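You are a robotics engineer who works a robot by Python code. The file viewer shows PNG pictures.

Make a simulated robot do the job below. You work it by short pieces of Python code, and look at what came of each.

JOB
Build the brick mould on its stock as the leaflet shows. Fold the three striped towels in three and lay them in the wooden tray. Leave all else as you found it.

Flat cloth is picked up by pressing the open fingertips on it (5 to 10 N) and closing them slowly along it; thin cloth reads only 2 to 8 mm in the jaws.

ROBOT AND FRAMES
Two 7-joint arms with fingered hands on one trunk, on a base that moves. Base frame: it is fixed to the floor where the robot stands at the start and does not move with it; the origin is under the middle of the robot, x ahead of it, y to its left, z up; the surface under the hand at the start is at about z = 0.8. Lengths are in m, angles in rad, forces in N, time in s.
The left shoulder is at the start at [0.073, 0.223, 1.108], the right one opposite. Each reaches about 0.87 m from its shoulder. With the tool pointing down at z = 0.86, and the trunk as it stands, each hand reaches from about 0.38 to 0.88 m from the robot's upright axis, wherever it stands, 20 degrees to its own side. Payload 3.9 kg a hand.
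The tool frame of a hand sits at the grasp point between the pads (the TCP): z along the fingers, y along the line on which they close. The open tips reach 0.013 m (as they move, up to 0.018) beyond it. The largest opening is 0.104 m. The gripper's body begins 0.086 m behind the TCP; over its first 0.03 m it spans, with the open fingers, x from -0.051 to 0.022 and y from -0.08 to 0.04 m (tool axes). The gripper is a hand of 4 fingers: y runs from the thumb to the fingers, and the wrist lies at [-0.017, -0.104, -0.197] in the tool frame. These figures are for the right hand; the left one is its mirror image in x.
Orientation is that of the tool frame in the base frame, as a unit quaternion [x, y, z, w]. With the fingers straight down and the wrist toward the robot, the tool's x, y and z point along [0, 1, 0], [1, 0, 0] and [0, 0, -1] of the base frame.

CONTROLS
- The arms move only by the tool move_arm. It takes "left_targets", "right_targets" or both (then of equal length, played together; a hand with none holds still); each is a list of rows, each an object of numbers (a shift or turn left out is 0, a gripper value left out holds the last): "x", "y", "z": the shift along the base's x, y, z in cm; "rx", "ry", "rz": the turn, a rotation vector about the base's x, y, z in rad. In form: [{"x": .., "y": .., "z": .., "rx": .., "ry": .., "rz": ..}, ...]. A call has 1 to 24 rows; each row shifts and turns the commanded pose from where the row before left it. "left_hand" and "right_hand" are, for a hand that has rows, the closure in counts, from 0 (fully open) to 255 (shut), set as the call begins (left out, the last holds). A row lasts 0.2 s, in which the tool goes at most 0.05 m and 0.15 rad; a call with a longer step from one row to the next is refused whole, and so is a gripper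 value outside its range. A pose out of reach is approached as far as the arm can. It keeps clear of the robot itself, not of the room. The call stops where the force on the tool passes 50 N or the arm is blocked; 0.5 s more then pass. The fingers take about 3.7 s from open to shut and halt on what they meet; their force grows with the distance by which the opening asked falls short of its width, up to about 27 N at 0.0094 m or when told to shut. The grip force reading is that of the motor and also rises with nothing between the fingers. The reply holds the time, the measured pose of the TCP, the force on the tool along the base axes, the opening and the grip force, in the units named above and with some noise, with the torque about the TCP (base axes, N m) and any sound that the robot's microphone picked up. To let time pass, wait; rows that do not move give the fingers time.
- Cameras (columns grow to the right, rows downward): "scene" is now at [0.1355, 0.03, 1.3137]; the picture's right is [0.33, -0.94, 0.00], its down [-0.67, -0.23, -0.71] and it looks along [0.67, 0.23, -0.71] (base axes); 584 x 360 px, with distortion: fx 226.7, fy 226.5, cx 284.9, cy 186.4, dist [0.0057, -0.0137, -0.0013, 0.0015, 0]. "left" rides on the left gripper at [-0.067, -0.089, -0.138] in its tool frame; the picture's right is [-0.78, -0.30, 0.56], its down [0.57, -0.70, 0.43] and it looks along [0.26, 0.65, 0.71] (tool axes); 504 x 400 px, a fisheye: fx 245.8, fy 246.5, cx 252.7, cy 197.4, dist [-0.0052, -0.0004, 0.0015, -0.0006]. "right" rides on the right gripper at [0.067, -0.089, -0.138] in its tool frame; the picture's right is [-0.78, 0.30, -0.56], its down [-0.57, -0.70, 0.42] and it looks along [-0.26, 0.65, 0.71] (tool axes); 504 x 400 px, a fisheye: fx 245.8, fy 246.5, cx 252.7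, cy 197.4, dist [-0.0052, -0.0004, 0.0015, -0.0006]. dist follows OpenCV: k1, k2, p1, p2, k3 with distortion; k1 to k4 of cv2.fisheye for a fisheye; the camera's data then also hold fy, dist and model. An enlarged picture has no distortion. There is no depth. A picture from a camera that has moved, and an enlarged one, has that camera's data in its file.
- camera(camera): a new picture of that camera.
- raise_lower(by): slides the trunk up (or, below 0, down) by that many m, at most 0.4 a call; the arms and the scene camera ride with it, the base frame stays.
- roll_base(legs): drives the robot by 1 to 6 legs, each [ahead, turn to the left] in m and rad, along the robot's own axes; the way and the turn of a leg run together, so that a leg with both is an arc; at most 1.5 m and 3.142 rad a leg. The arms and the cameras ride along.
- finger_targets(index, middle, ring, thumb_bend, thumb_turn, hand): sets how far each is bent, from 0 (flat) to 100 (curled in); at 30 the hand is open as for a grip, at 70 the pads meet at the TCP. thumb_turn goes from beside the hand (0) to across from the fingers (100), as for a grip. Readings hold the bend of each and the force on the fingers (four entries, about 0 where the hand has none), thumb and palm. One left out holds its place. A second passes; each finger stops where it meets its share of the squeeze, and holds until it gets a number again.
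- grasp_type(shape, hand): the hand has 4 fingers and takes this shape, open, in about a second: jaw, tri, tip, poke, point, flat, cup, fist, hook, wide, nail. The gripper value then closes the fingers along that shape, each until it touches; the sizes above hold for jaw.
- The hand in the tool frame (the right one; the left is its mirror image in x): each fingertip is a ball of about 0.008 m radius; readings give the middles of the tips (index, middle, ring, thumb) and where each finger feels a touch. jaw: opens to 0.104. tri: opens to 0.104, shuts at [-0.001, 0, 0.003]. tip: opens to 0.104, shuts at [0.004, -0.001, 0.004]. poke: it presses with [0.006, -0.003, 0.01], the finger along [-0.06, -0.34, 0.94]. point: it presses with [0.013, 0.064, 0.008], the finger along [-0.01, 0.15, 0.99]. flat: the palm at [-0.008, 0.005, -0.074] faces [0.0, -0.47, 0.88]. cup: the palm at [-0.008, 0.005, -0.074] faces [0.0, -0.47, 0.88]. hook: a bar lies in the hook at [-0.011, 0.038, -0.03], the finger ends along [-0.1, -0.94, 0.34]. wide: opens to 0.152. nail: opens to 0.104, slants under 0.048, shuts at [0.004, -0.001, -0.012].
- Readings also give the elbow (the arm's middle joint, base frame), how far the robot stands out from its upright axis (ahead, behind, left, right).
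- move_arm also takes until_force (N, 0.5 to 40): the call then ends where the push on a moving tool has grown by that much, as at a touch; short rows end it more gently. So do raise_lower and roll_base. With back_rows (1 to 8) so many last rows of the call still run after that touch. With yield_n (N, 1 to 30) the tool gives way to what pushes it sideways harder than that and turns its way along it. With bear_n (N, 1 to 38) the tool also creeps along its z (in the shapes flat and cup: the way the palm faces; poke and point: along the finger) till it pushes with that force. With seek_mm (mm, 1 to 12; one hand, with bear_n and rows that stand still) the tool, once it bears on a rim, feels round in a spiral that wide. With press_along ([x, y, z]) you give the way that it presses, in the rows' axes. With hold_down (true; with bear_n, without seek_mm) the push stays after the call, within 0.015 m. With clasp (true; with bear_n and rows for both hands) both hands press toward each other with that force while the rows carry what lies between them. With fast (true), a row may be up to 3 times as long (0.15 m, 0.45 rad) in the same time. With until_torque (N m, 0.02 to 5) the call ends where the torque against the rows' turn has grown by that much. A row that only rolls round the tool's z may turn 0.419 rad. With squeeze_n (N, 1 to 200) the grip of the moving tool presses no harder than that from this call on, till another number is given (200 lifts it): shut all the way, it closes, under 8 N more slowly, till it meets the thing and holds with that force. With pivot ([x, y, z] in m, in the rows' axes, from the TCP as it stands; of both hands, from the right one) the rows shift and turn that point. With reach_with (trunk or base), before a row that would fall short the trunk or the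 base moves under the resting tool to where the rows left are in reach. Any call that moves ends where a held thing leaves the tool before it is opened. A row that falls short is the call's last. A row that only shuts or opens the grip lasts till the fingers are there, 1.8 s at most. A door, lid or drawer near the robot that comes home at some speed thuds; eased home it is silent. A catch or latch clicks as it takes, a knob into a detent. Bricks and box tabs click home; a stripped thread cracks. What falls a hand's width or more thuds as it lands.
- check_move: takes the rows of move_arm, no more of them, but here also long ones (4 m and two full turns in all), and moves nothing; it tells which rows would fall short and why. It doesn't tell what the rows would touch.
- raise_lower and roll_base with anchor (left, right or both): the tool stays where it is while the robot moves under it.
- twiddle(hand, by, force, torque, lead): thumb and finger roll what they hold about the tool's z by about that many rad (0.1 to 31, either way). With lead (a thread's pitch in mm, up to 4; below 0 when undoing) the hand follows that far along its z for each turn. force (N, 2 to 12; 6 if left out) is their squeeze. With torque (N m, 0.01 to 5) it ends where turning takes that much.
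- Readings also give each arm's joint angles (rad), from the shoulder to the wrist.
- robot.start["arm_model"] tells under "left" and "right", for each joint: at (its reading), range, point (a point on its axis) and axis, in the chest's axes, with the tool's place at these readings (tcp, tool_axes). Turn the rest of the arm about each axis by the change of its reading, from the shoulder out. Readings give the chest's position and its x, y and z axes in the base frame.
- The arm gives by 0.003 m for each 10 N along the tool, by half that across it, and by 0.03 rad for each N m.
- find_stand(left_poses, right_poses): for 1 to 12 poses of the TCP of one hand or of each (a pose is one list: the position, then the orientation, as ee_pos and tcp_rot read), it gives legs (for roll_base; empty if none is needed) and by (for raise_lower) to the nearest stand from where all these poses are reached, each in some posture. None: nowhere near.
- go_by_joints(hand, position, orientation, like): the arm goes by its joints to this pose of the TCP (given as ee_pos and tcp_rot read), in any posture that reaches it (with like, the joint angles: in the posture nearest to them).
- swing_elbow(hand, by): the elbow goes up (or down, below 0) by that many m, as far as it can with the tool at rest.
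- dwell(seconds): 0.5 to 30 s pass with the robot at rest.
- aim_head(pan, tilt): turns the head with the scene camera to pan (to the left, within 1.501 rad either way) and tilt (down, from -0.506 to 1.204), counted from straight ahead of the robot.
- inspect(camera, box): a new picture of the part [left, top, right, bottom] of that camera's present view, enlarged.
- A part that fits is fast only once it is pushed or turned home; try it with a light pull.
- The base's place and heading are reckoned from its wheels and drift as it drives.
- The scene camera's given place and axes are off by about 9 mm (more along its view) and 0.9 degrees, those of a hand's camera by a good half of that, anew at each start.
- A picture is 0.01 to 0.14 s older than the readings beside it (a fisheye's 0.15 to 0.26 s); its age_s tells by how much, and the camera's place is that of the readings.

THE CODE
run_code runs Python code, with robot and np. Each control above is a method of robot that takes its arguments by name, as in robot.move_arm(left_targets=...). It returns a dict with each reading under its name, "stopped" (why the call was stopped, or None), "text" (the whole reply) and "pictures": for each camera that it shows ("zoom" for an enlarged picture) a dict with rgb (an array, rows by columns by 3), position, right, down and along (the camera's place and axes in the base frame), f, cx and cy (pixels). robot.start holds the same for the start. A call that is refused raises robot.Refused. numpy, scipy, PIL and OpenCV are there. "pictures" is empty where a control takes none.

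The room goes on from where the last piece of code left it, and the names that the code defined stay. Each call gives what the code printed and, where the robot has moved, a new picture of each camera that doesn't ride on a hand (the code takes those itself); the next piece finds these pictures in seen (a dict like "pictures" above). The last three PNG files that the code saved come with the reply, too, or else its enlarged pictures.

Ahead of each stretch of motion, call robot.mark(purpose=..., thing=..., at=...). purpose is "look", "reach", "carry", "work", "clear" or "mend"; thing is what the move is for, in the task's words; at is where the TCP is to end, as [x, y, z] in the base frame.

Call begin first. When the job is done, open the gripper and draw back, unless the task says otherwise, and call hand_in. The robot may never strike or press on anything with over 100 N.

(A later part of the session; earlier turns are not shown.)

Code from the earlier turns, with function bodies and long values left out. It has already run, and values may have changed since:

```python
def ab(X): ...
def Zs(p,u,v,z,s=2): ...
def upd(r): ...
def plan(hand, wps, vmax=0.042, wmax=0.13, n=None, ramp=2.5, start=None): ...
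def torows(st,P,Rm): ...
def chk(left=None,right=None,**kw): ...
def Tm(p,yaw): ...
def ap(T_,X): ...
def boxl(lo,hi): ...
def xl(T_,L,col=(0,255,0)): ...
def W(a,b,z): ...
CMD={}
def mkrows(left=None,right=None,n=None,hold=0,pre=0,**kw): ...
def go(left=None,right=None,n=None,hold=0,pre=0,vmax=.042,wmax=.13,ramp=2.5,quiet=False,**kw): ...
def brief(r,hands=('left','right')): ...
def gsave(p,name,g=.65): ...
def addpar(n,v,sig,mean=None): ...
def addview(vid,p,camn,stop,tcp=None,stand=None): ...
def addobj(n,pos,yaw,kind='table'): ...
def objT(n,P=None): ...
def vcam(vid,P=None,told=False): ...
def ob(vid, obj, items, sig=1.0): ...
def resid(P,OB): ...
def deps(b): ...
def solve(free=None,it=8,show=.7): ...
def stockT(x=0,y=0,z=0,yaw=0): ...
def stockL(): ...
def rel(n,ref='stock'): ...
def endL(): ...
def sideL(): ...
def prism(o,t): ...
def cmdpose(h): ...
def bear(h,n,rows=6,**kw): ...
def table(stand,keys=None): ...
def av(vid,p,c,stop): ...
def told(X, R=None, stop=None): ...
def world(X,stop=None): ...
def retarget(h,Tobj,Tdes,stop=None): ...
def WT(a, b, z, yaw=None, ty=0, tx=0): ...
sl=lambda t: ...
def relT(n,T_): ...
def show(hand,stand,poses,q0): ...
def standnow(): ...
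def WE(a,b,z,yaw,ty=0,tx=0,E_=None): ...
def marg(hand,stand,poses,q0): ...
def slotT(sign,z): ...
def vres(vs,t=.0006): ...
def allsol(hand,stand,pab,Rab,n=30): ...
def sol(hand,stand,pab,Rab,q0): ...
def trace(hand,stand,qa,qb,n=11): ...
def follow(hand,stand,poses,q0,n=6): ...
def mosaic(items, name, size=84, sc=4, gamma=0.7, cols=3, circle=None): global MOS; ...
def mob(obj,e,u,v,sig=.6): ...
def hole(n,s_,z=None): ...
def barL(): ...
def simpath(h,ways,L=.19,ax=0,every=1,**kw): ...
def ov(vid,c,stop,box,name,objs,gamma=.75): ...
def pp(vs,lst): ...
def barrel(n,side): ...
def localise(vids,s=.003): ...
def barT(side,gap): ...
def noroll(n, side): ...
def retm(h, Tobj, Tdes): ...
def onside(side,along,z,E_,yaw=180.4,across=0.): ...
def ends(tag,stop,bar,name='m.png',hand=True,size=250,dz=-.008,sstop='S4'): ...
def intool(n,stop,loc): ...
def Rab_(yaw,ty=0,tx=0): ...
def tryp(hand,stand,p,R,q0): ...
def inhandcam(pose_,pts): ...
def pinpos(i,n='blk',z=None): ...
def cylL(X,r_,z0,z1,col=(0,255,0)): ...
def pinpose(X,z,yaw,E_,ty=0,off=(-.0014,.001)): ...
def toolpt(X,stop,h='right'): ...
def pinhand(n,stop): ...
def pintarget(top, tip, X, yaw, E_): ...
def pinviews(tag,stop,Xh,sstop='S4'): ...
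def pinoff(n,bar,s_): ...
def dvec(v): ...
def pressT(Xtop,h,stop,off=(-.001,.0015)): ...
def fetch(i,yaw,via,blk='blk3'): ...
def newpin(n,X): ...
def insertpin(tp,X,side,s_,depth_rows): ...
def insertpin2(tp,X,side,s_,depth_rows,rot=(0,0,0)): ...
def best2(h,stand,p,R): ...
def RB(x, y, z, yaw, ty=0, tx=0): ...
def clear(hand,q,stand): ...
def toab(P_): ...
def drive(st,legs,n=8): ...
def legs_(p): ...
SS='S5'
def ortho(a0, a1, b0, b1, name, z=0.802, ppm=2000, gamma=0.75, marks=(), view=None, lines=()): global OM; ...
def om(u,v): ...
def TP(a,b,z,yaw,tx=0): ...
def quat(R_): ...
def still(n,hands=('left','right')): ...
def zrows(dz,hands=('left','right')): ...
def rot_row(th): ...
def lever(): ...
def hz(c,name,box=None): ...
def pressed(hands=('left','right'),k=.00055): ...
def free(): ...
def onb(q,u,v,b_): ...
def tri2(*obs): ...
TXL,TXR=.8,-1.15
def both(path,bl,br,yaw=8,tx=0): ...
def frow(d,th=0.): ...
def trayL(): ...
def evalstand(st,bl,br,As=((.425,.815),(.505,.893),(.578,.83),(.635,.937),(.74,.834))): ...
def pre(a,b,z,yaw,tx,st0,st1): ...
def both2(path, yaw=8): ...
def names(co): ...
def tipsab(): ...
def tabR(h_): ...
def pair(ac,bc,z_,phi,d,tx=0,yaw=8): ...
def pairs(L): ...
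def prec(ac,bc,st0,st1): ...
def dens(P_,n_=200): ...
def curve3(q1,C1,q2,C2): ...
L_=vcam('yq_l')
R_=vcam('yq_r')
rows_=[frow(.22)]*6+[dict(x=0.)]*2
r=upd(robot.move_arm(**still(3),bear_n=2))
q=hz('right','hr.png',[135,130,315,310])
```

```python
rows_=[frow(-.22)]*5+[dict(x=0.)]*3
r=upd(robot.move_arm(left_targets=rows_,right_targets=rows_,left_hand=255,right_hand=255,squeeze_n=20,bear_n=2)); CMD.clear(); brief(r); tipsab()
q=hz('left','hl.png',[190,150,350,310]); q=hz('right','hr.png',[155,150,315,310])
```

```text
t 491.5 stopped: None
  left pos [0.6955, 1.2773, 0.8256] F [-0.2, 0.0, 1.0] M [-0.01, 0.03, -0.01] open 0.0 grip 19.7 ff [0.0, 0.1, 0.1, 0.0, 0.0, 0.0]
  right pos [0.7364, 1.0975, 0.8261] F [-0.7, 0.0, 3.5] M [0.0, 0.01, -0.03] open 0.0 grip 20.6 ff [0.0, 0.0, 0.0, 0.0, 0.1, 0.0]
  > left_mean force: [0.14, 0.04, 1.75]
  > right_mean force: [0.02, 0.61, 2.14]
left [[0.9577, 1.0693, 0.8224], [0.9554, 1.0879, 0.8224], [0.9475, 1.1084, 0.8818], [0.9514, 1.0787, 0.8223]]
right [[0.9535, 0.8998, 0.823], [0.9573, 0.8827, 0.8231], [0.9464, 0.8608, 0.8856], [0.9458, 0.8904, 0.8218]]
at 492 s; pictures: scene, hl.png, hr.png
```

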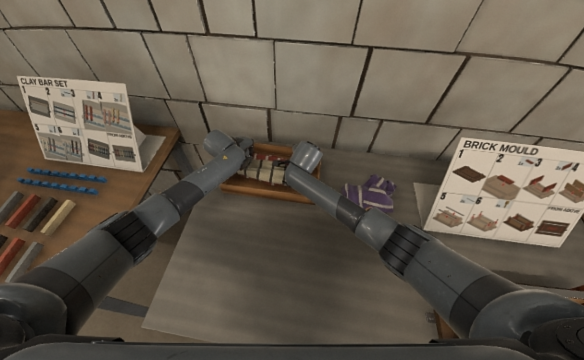

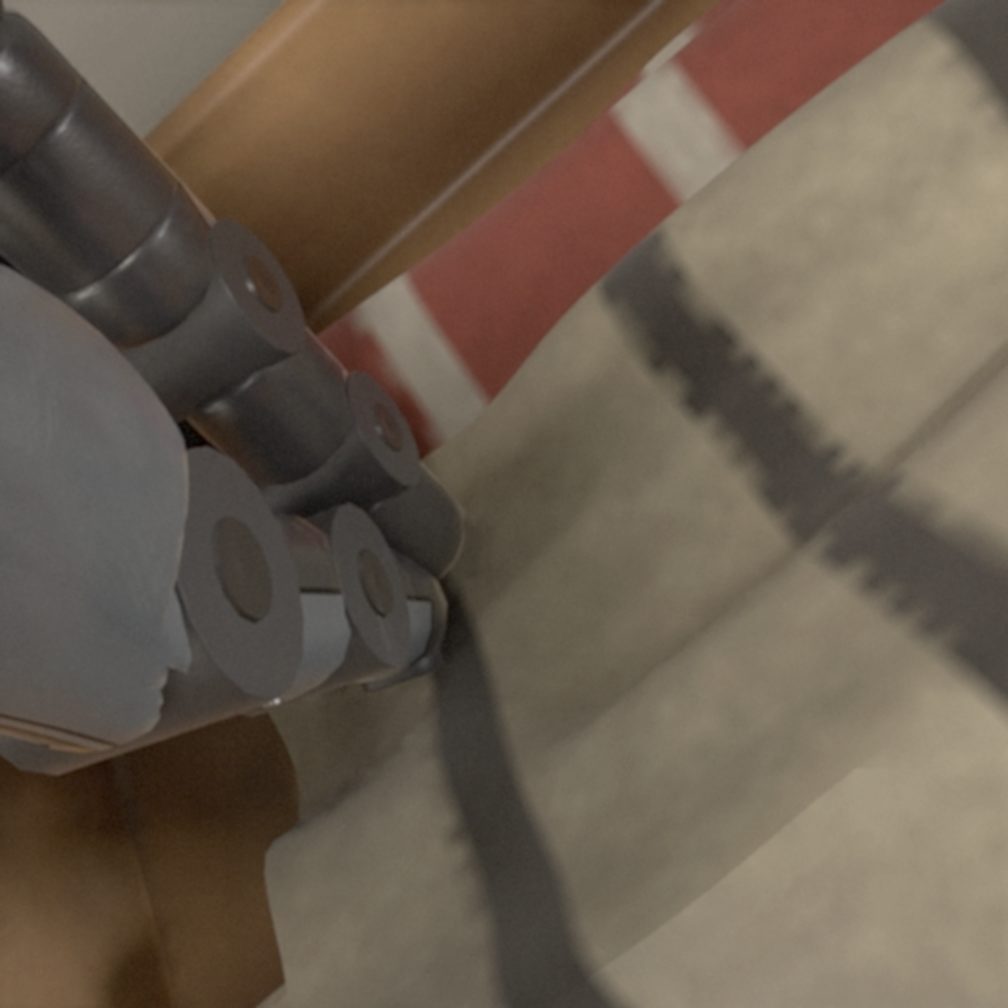

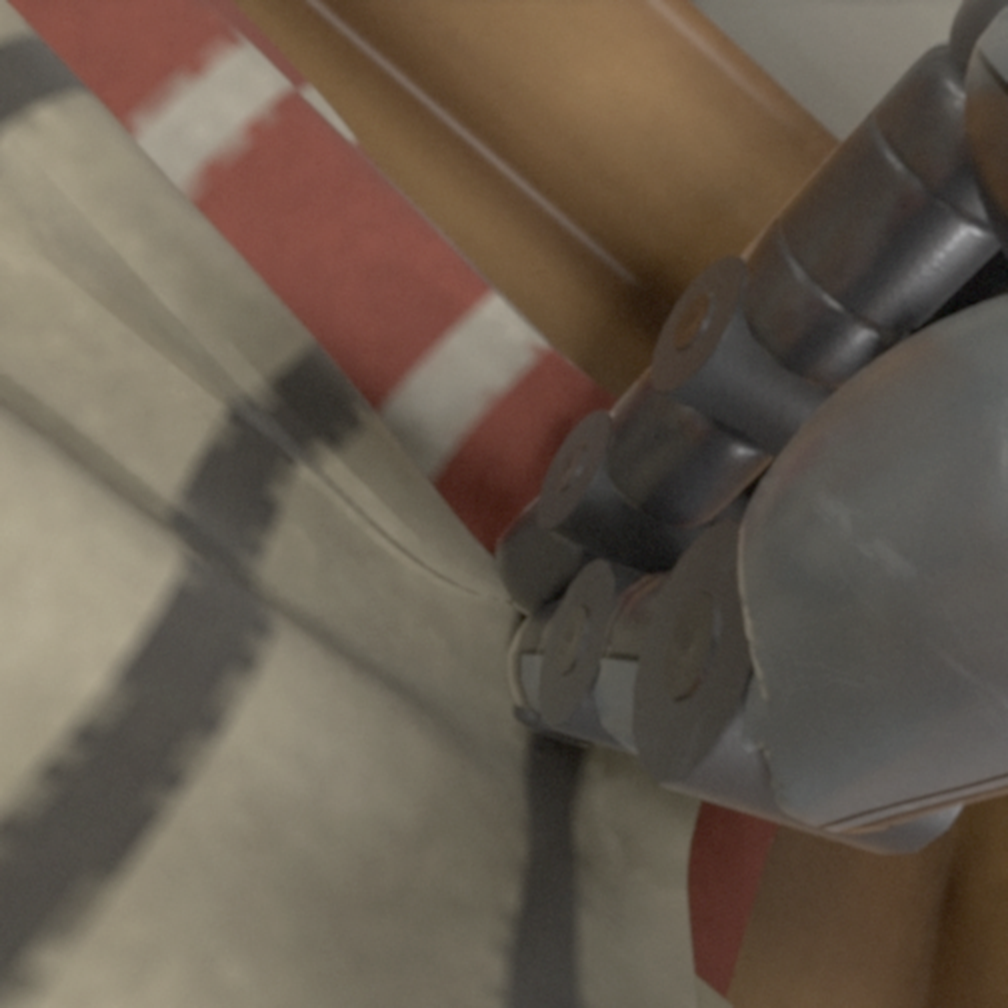

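```python
pressed(('left',))
r=go(left=[TP(.957,1.079,.838,-8,-4+TXL),TP(.961,1.085,.838,-8,-1.2+TXL)],n=6,left_hand=183,quiet=True); free(); tipsab()
r=upd(robot.move_arm(**zrows([-.5,-.4,-.3,-.3,-.3],('left',)),until_force=1)); CMD.clear(); brief(r)
r=upd(robot.move_arm(**still(3,('left',)),bear_n=2.5)); brief(r); lever(); tipsab()
q=hz('left','hl.png',[190,130,370,310]); av('yq_l',q,'left','L50')
```

```text
left [[0.9839, 1.0717, 0.8339], [0.9851, 1.0918, 0.8351], [0.9577, 1.1153, 0.892], [0.9381, 1.087, 0.8353]]
right [[0.9534, 0.8999, 0.8231], [0.9572, 0.8827, 0.8232], [0.9481, 0.8608, 0.8899], [0.9457, 0.8904, 0.8219]]
t 494.8 stopped: stopped in row 5 (left hand): the force on the tool changed by as much as was asked; the commanded pose now lies on the row's line, as far along as the tool got
  left pos [0.7004, 1.2859, 0.8251] F [-0.2, 0.0, 1.2] M [-0.01, 0.04, 0.0] open 0.0303 grip 0.1 ff [0.0, 0.1, 0.0, 0.0, 0.0, 0.0]
  right pos [0.7362, 1.0972, 0.8268] F [0.4, 0.1, 1.2] M [0.04, 0.01, 0.0] open 0.0 grip 19.6 ff [0.0, 0.0, 0.0, 0.0, 0.0, 0.1]
t 495.6 stopped: None
  left pos [0.7002, 1.2859, 0.8247] F [-0.5, -0.4, 2.2] M [0.02, 0.06, 0.02] open 0.03 grip 0.0 ff [0.1, 0.1, 0.0, 0.0, 0.1, 0.1]
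  right pos [0.7362, 1.0972, 0.8267] F [0.4, -0.1, 1.2] M [0.07, 0.01, 0.02] open 0.0 grip 19.7 ff [0.0, 0.0, 0.0, 0.0, 0.1, 0.1]
  > left_mean force: [-0.52, -0.35, 1.81]
  > right_mean force: [0.27, 0.03, 1.3]
left Fz 2.2 lever a -0.024 b 0.015
right Fz 1.2 lever a 0.005 b 0.059
left [[0.9838, 1.0716, 0.8202], [0.985, 1.0918, 0.8214], [0.9575, 1.1153, 0.8783], [0.938, 1.087, 0.8216]]
right [[0.9532, 0.8996, 0.8236], [0.957, 0.8824, 0.8237], [0.948, 0.8605, 0.8904], [0.9455, 0.8901, 0.8224]]
at 496 s; pictures: scene, hl.png
```

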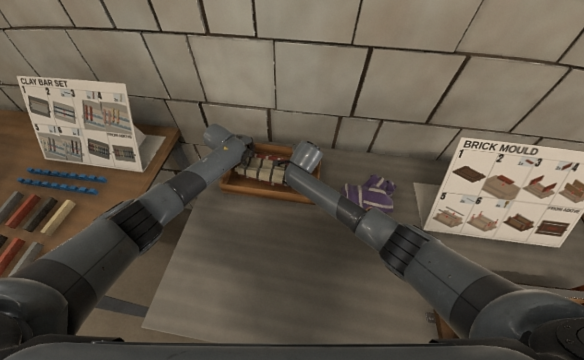

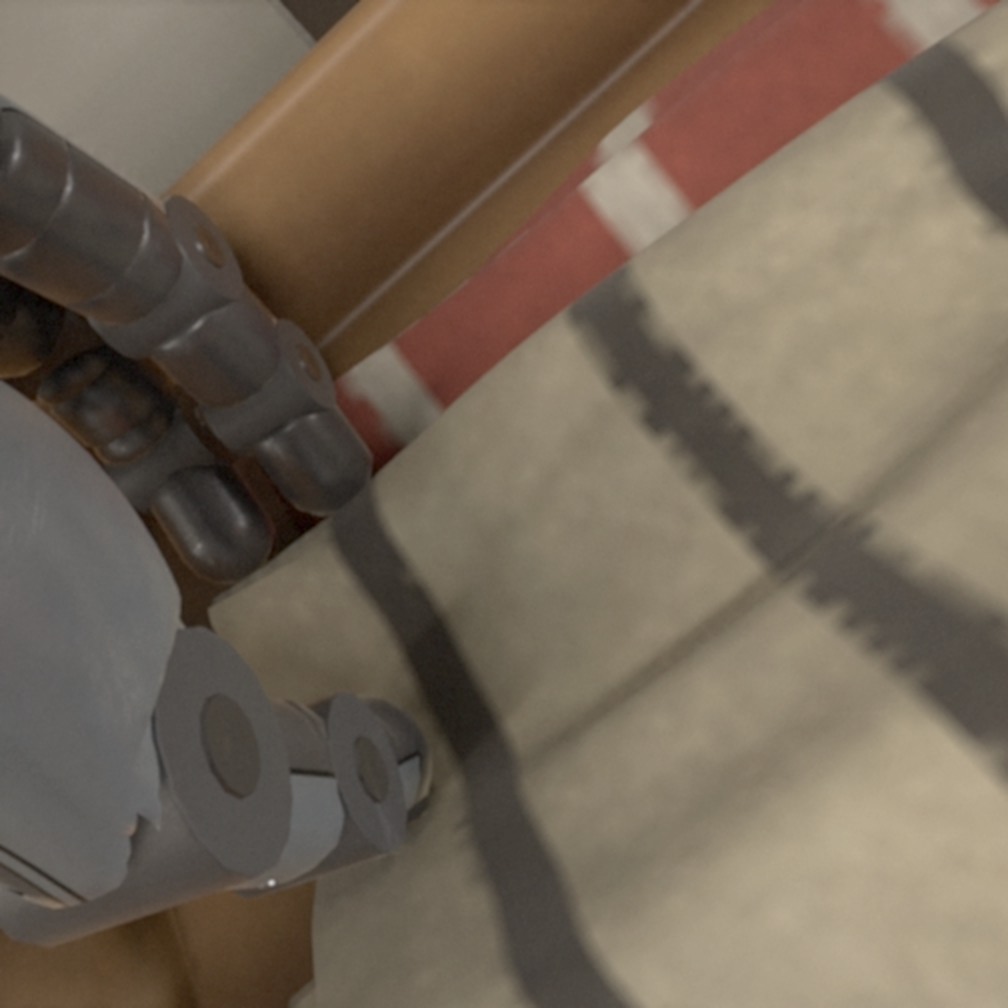

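```python
rows_=[frow(-.15,.02)]+[frow(-.26)]*5+[dict(x=0.)]*2
r=upd(robot.move_arm(left_targets=rows_,left_hand=255,squeeze_n=20,bear_n=2.5)); CMD.clear(); brief(r); tipsab()
q=hz('left','hl.png',[190,150,350,310]); q=hz('right','hr.png',[155,150,315,310])
```

```text
t 497.7 stopped: None
  left pos [0.6867, 1.2816, 0.8256] F [0.1, -0.9, 3.3] M [-0.05, 0.06, -0.01] open 0.0 grip 20.1 ff [0.0, 0.1, 0.1, 0.1, 0.0, 0.0]
  right pos [0.7361, 1.0974, 0.8268] F [0.1, 1.0, 1.4] M [0.02, 0.0, -0.03] open 0.0 grip 20.1 ff [0.0, 0.1, 0.0, 0.0, 0.0, 0.0]
  > left_mean force: [0.83, -0.58, 3.7]
  > right_mean force: [0.11, 0.86, 1.21]
left [[0.9507, 1.0761, 0.8205], [0.955, 1.0933, 0.8227], [0.9449, 1.1133, 0.8832], [0.9371, 1.085, 0.8216]]
right [[0.9545, 0.8997, 0.8237], [0.957, 0.8827, 0.8238], [0.9477, 0.8608, 0.8904], [0.9455, 0.8903, 0.8225]]
at 498 s; pictures: scene, hl.png, hr.png
```

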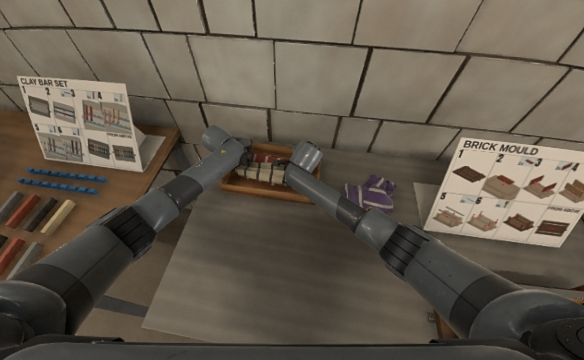

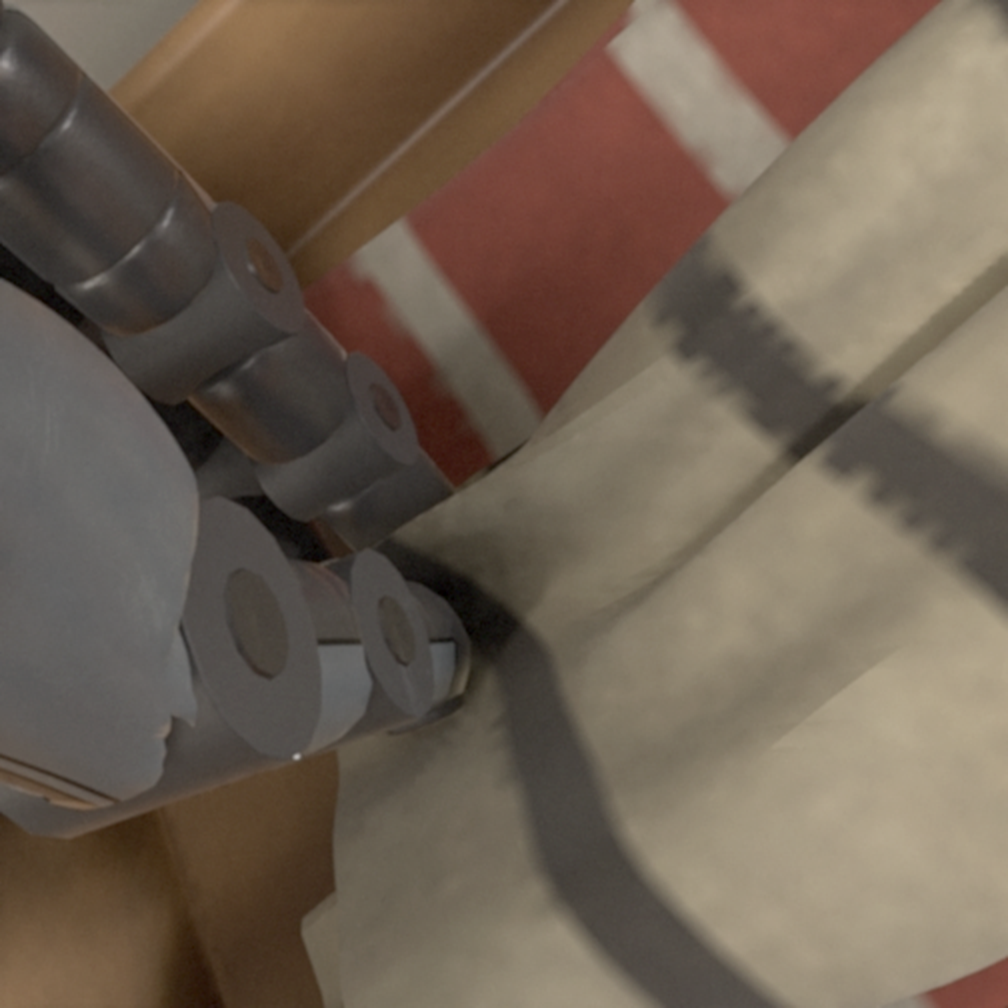

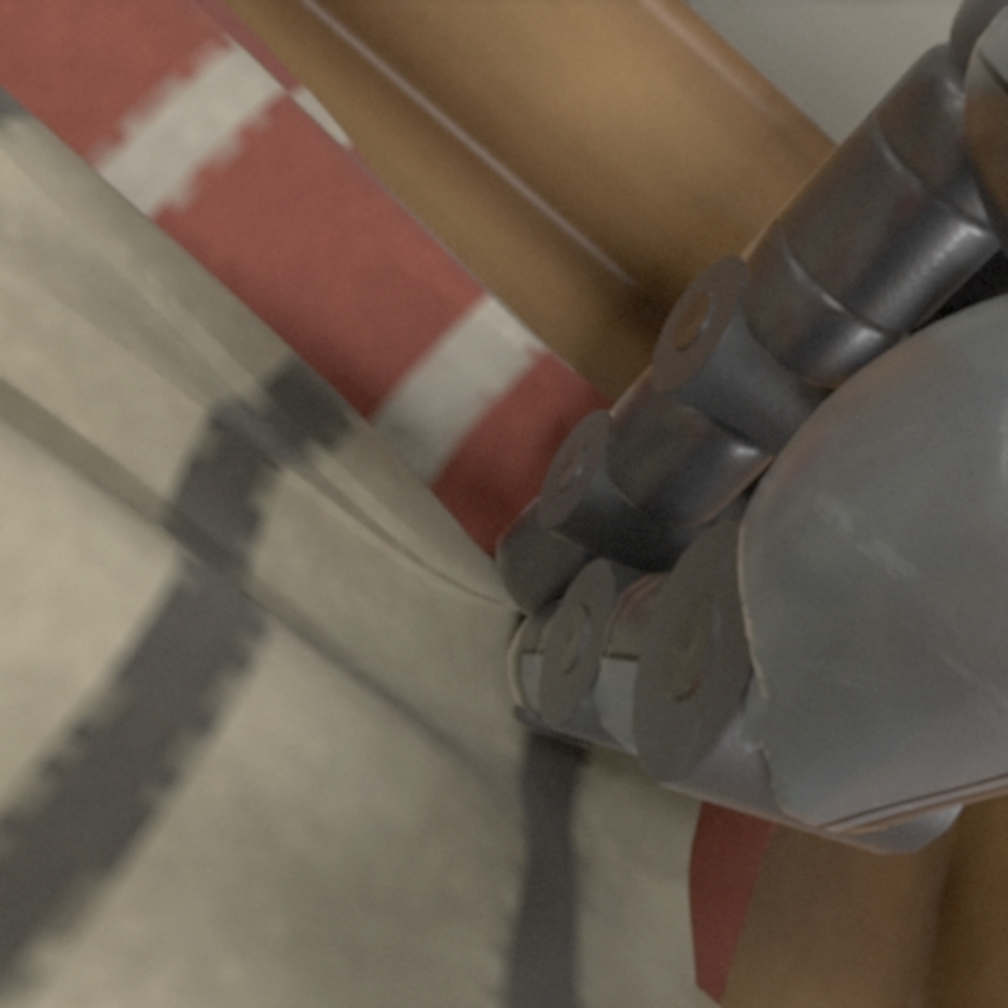

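```python
pressed()
r=go(left=[TP(.94,1.083,.855,-8,-1+TXL),TP(.915,1.083,.905,-8,TXL)],right=[TP(.944,.893,.857,8,-2+TXR),TP(.917,.893,.907,8,TXR)],vmax=.016); free(); tipsab()
p=ov('yt_s','scene',SS,[215,125,335,199],'p1.png',[])
q=hz('left','hl.png',[120,110,400,390]); av('yt_l',q,'left','L50'); q=hz('right','hr.png',[105,110,385,390]); av('yt_r',q,'right','R50')
```

```text
t 499.8 stopped: None
  left pos [0.655, 1.2754, 0.9046] F [0.3, -0.2, -0.5] M [-0.03, 0.0, -0.01] open 0.0 grip 19.8 ff [0.0, 0.0, 0.1, 0.1, 0.0, 0.1]
  right pos [0.7012, 1.0893, 0.907] F [-0.1, 0.3, 0.2] M [0.02, 0.02, 0.0] open 0.0 grip 20.6 ff [0.0, 0.0, 0.0, 0.0, 0.0, 0.0]
left [[0.9184, 1.0773, 0.8994], [0.9227, 1.0945, 0.9017], [0.9157, 1.1144, 0.9694], [0.9048, 1.0862, 0.9007]]
right [[0.918, 0.8991, 0.9038], [0.921, 0.8827, 0.9039], [0.9156, 0.8615, 0.9712], [0.9094, 0.8904, 0.9032]]
at 500 s; pictures: scene, p1.png, hl.png, hr.png
```

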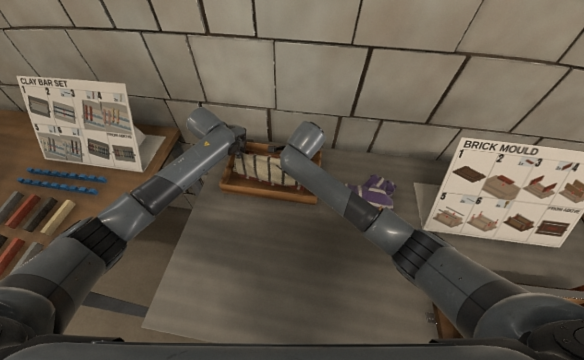

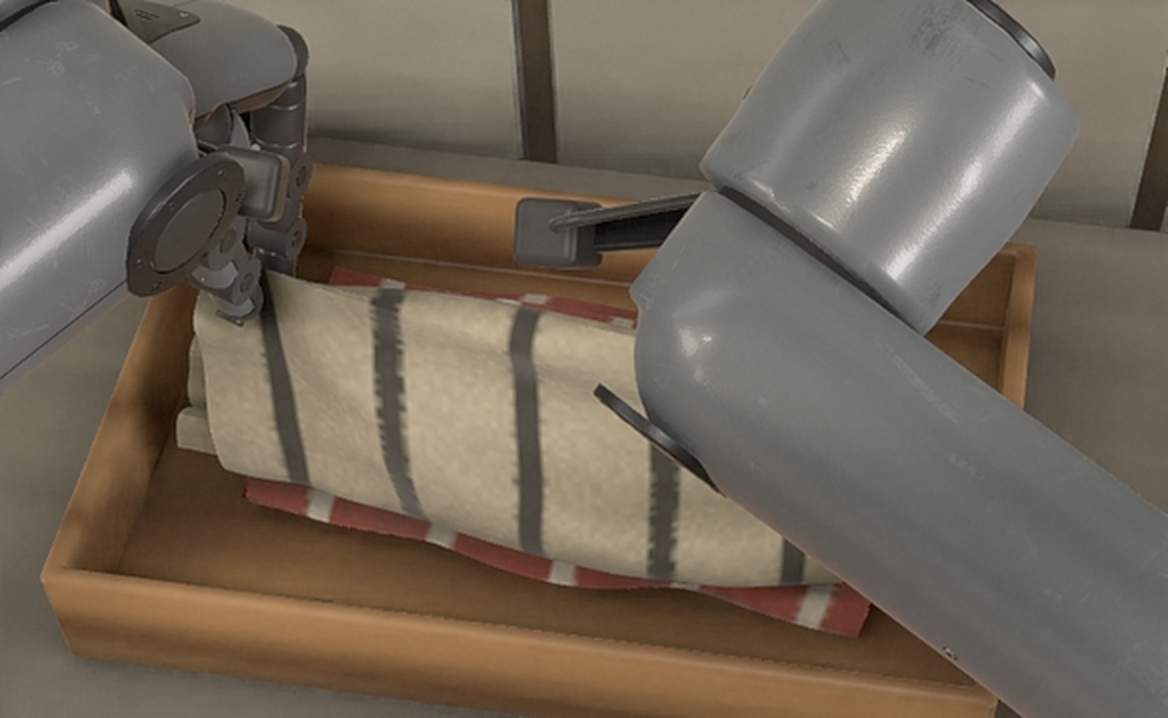

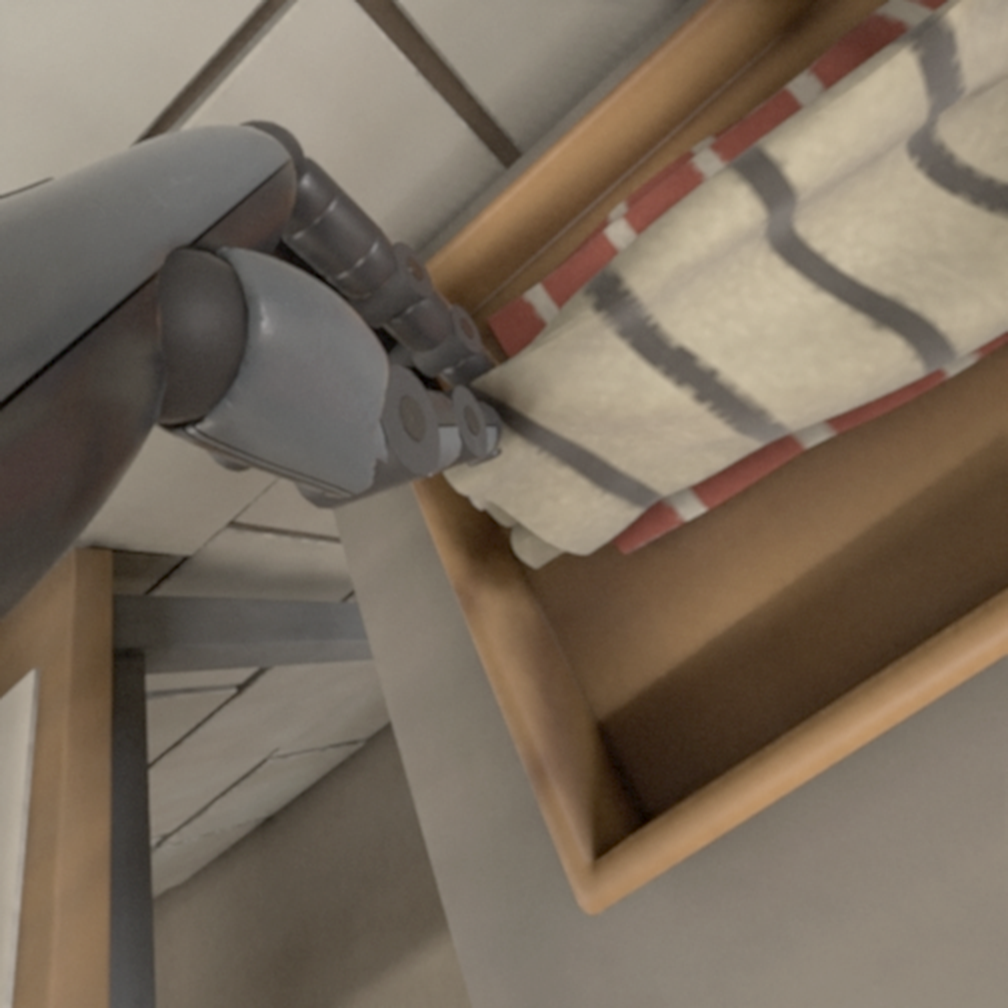

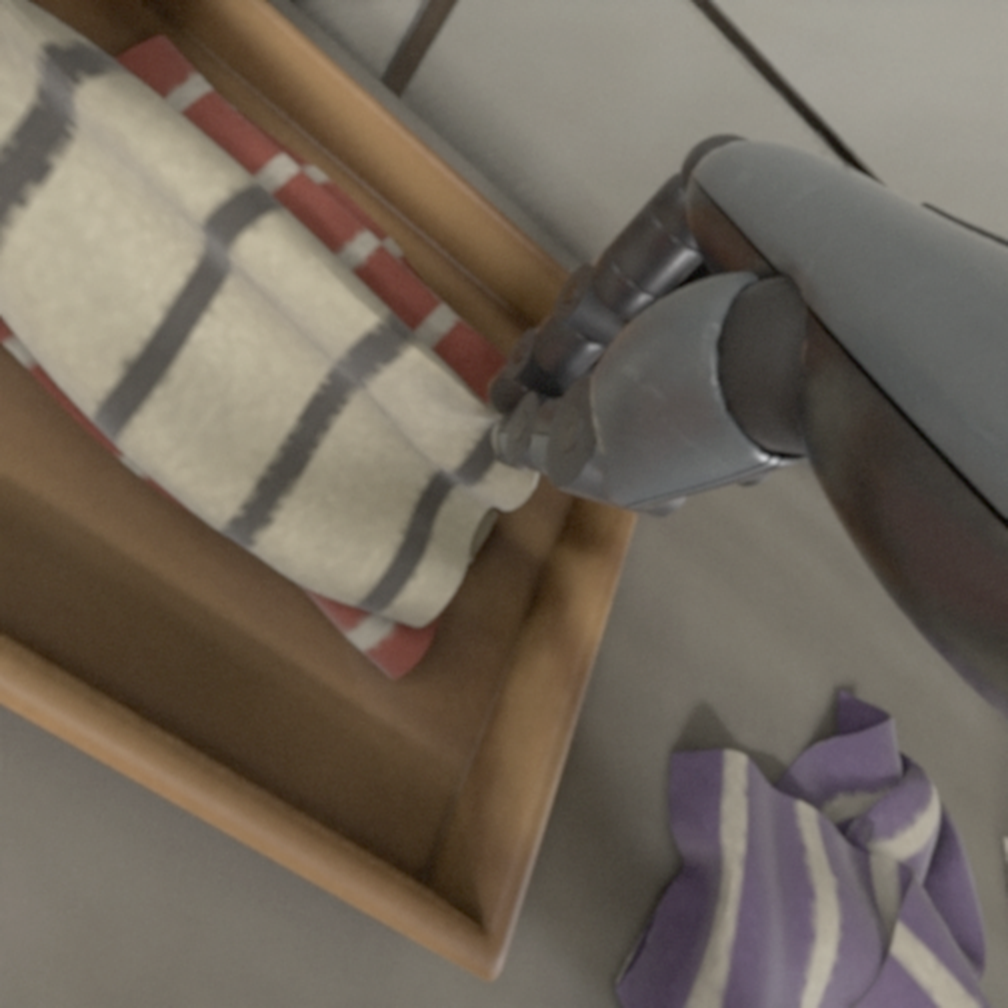

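```python
L_=vcam('yt_l'); R_=vcam('yt_r')
print('s4 far',tri2((L_,928,30),(R_,396,333)),'s3 far',tri2((L_,748,160),(R_,262,195)),'s2 far',tri2((L_,598,280),(R_,75,48)))
print('s3 near',tri2((L_,938,358),(R_,110,428)))
q=hz('right','hr.png',[180,170,320,310]); av('yt_r2',q,'right','R50')
q=hz('left','hl.png',[190,170,330,310]); av('yt_l2',q,'left','L50')
```

```text
s4 far (array([0.9051, 0.9367, 0.9083]), np.float64(0.0007)) s3 far (array([0.9093, 0.9842, 0.9103]), np.float64(0.0014)) s2 far (array([0.9042, 1.0311, 0.918 ]), np.float64(0.0001))
s3 near (array([0.8631, 0.9771, 0.845 ]), np.float64(0.0006))
at 500 s; pictures: hr.png, hl.png
```

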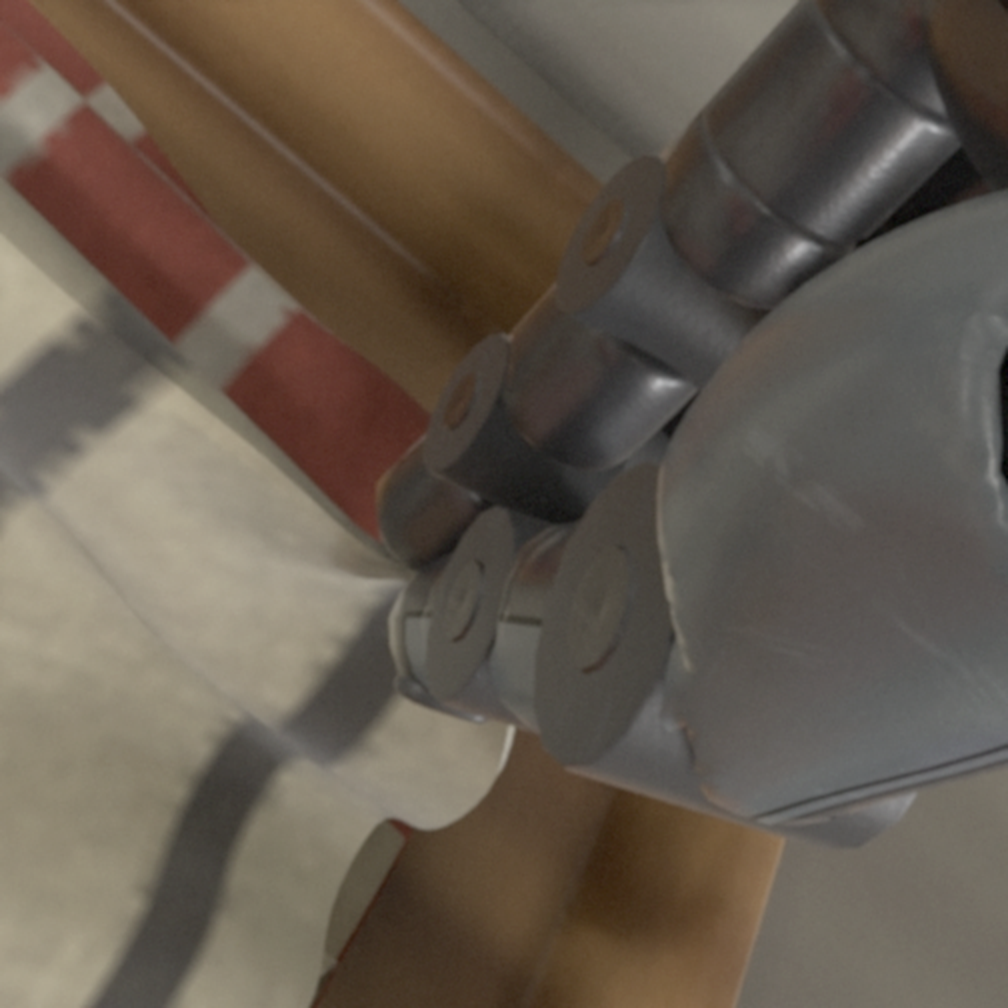

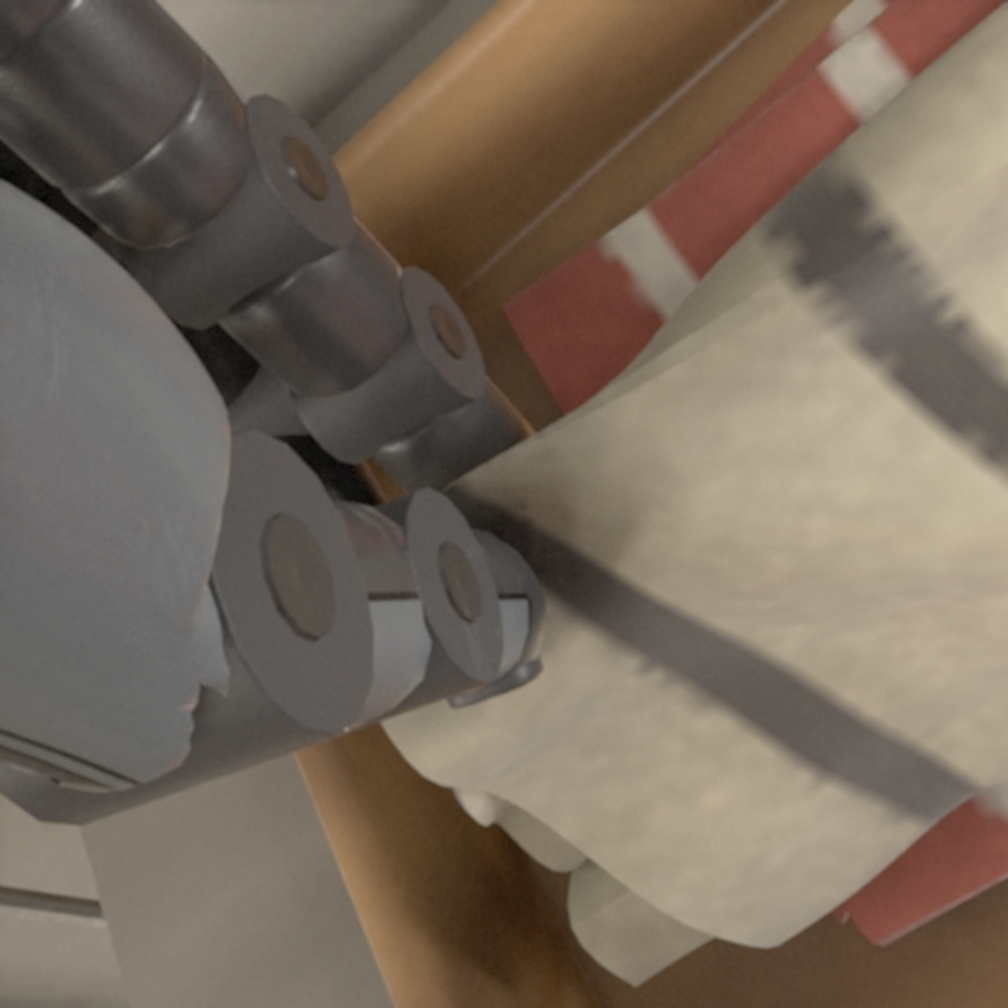

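```python
KW=pairs([(.905,.986,1.0,0,.095,0),(.925,.982,1.085,0,.095,0),(.985,.976,1.125,0,.095,0)])
simpath('left',KW['left'],every=4,L=.05); simpath('right',KW['right'],every=4,L=.05)
c_=robot.check_move(**mkrows(**KW,vmax=.028))['text']; print(c_[:60])
if c_.startswith('every row'):
    r=go(**KW,vmax=.028)
    p=ov('yt_s','scene',SS,[175,70,375,193],'p1.png',[])
    q=hz('left','hl.png',[120,110,400,390]); av('yt_l',q,'left','L50'); q=hz('right','hr.png',[105,110,385,390]); av('yt_r',q,'right','R50')
```

```text
rows 9
[0.912 1.083 0.916] leaf 0.574 m 0.98 [0.554 0.121 0.129] e 0.000 [ 0.62  0.59 -0.7   1.48  0.58 -1.03  0.45]
[0.912 1.079 1.05 ] leaf 0.568 m 0.80 [0.568 0.121 0.263] e 0.000 [ 0.83  0.8  -0.75  1.69  0.82 -1.21  0.57]
[0.985 1.071 1.123] leaf 0.564 m 0.85 [0.57  0.048 0.336] e 0.000 [ 1.21  0.76 -0.95  1.35  1.06 -1.16  0.51]
rows 9
[0.914 0.893 0.918] leaf 0.387 m 0.71 [0.274 0.121 0.13 ] e 0.000 [ 0.61  0.31 -0.79  1.47  0.11 -1.26  0.97]
[0.912 0.889 1.052] leaf 0.378 m 0.51 [0.249 0.122 0.263] e 0.000 [ 0.88  0.54 -0.87  1.73  0.44 -1.49  1.09]
[0.985 0.881 1.126] leaf 0.379 m 0.70 [0.276 0.049 0.337] e 0.000 [ 1.29  0.71 -1.12  1.51  0.85 -1.31  1.11]
every row is in reach
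left fingertips at the last pose, as n
t 502.7 stopped: None
  left pos [0.7265, 1.28, 1.1235] F [-0.1, -0.1, -0.2] M [0.0, -0.02, 0.0] open 0.0 grip 19.8 ff [0.0, 0.0, 0.0, 0.0, 0.1, 0.0]
  right pos [0.7699, 1.0937, 1.126] F [-0.2, 0.2, -0.2] M [-0.01, -0.03, -0.01] open 0.0 grip 19.9 ff [0.0, 0.0, 0.1, 0.0, 0.1, 0.1]
at 504 s; pictures: scene, p1.png, hl.png, hr.png
```

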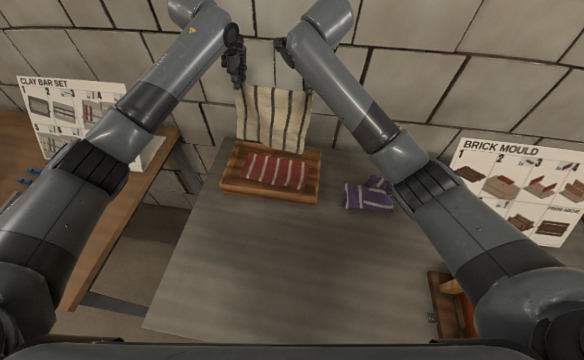

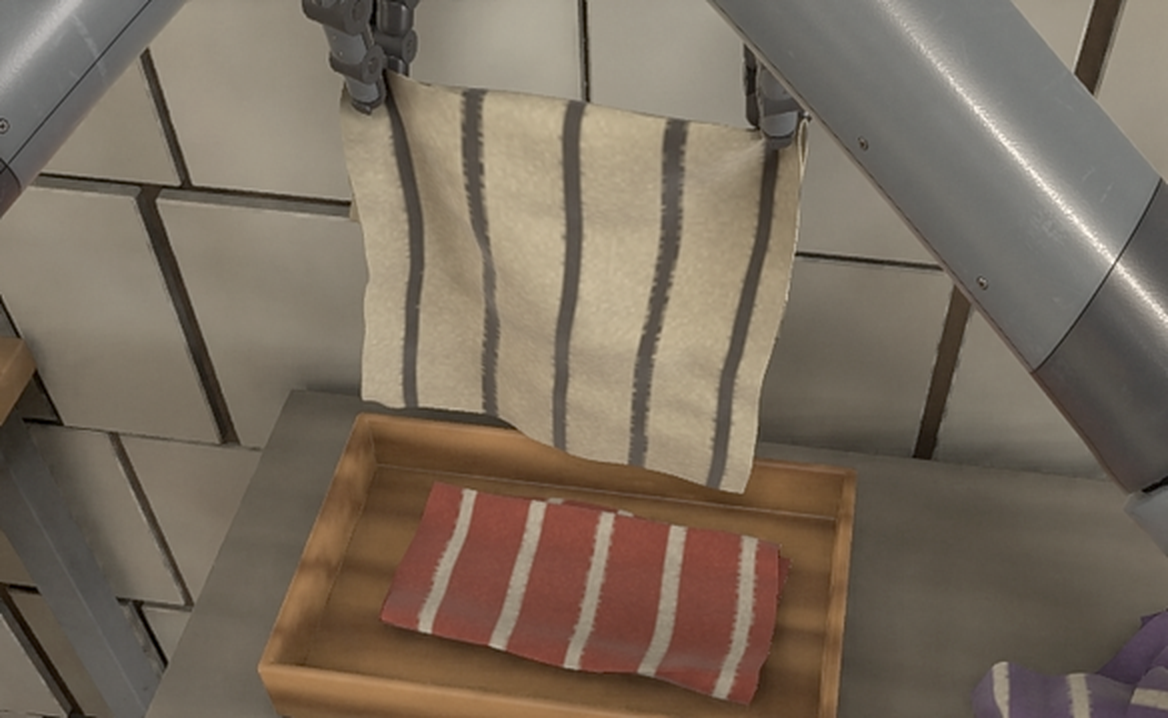

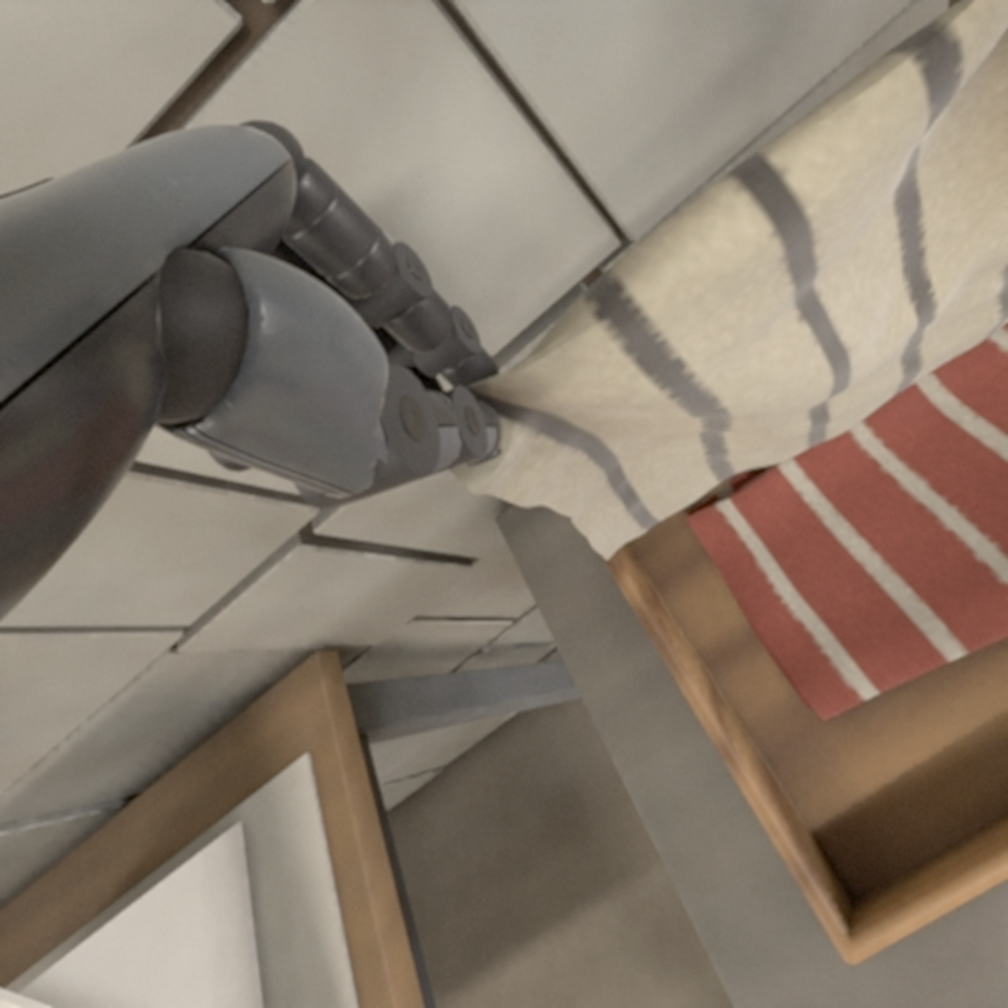

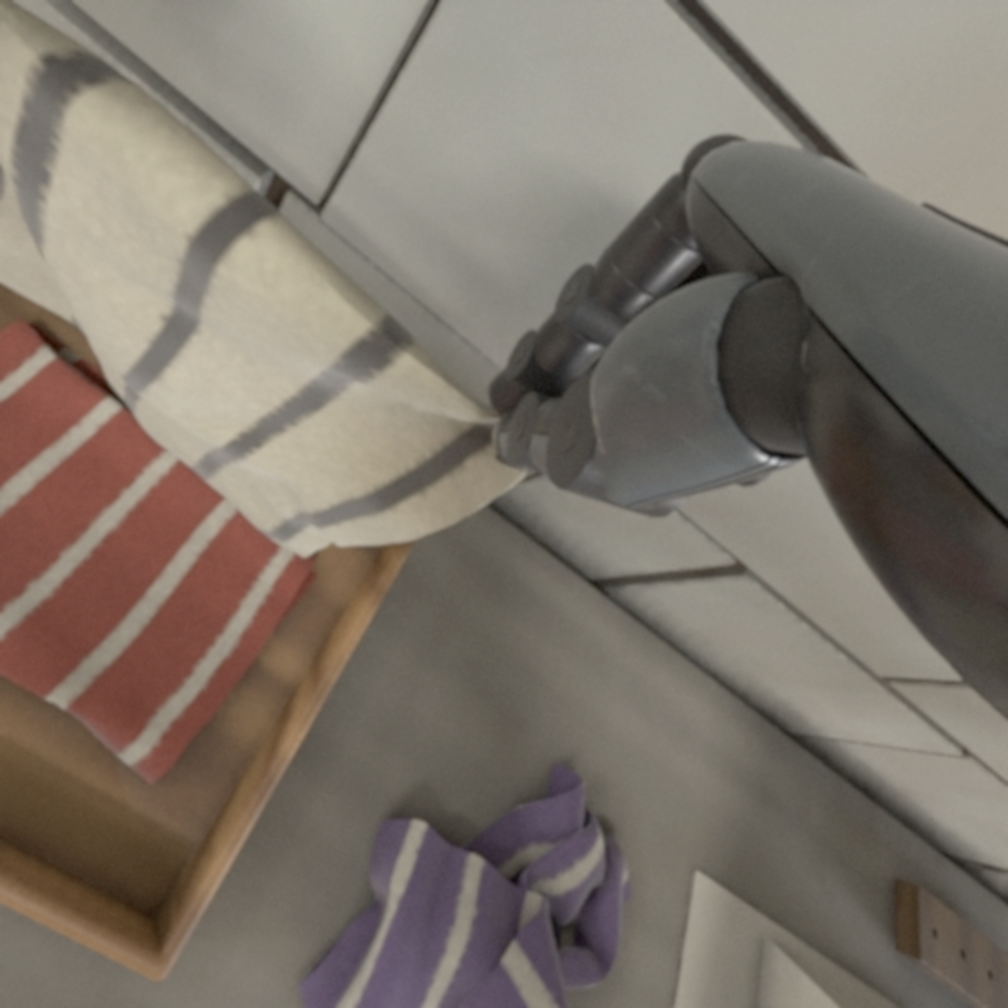

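```python
p=ov('yt_s','scene',SS,[205,90,345,176],'p1.png',[])
q=hz('left','hl.png',[260,170,400,310]); av('yt_l',q,'left','L50'); q=hz('right','hr.png',[110,150,250,290]); av('yt_r',q,'right','R50')
```

```text
at 504 s; pictures: p1.png, hl.png, hr.png
```

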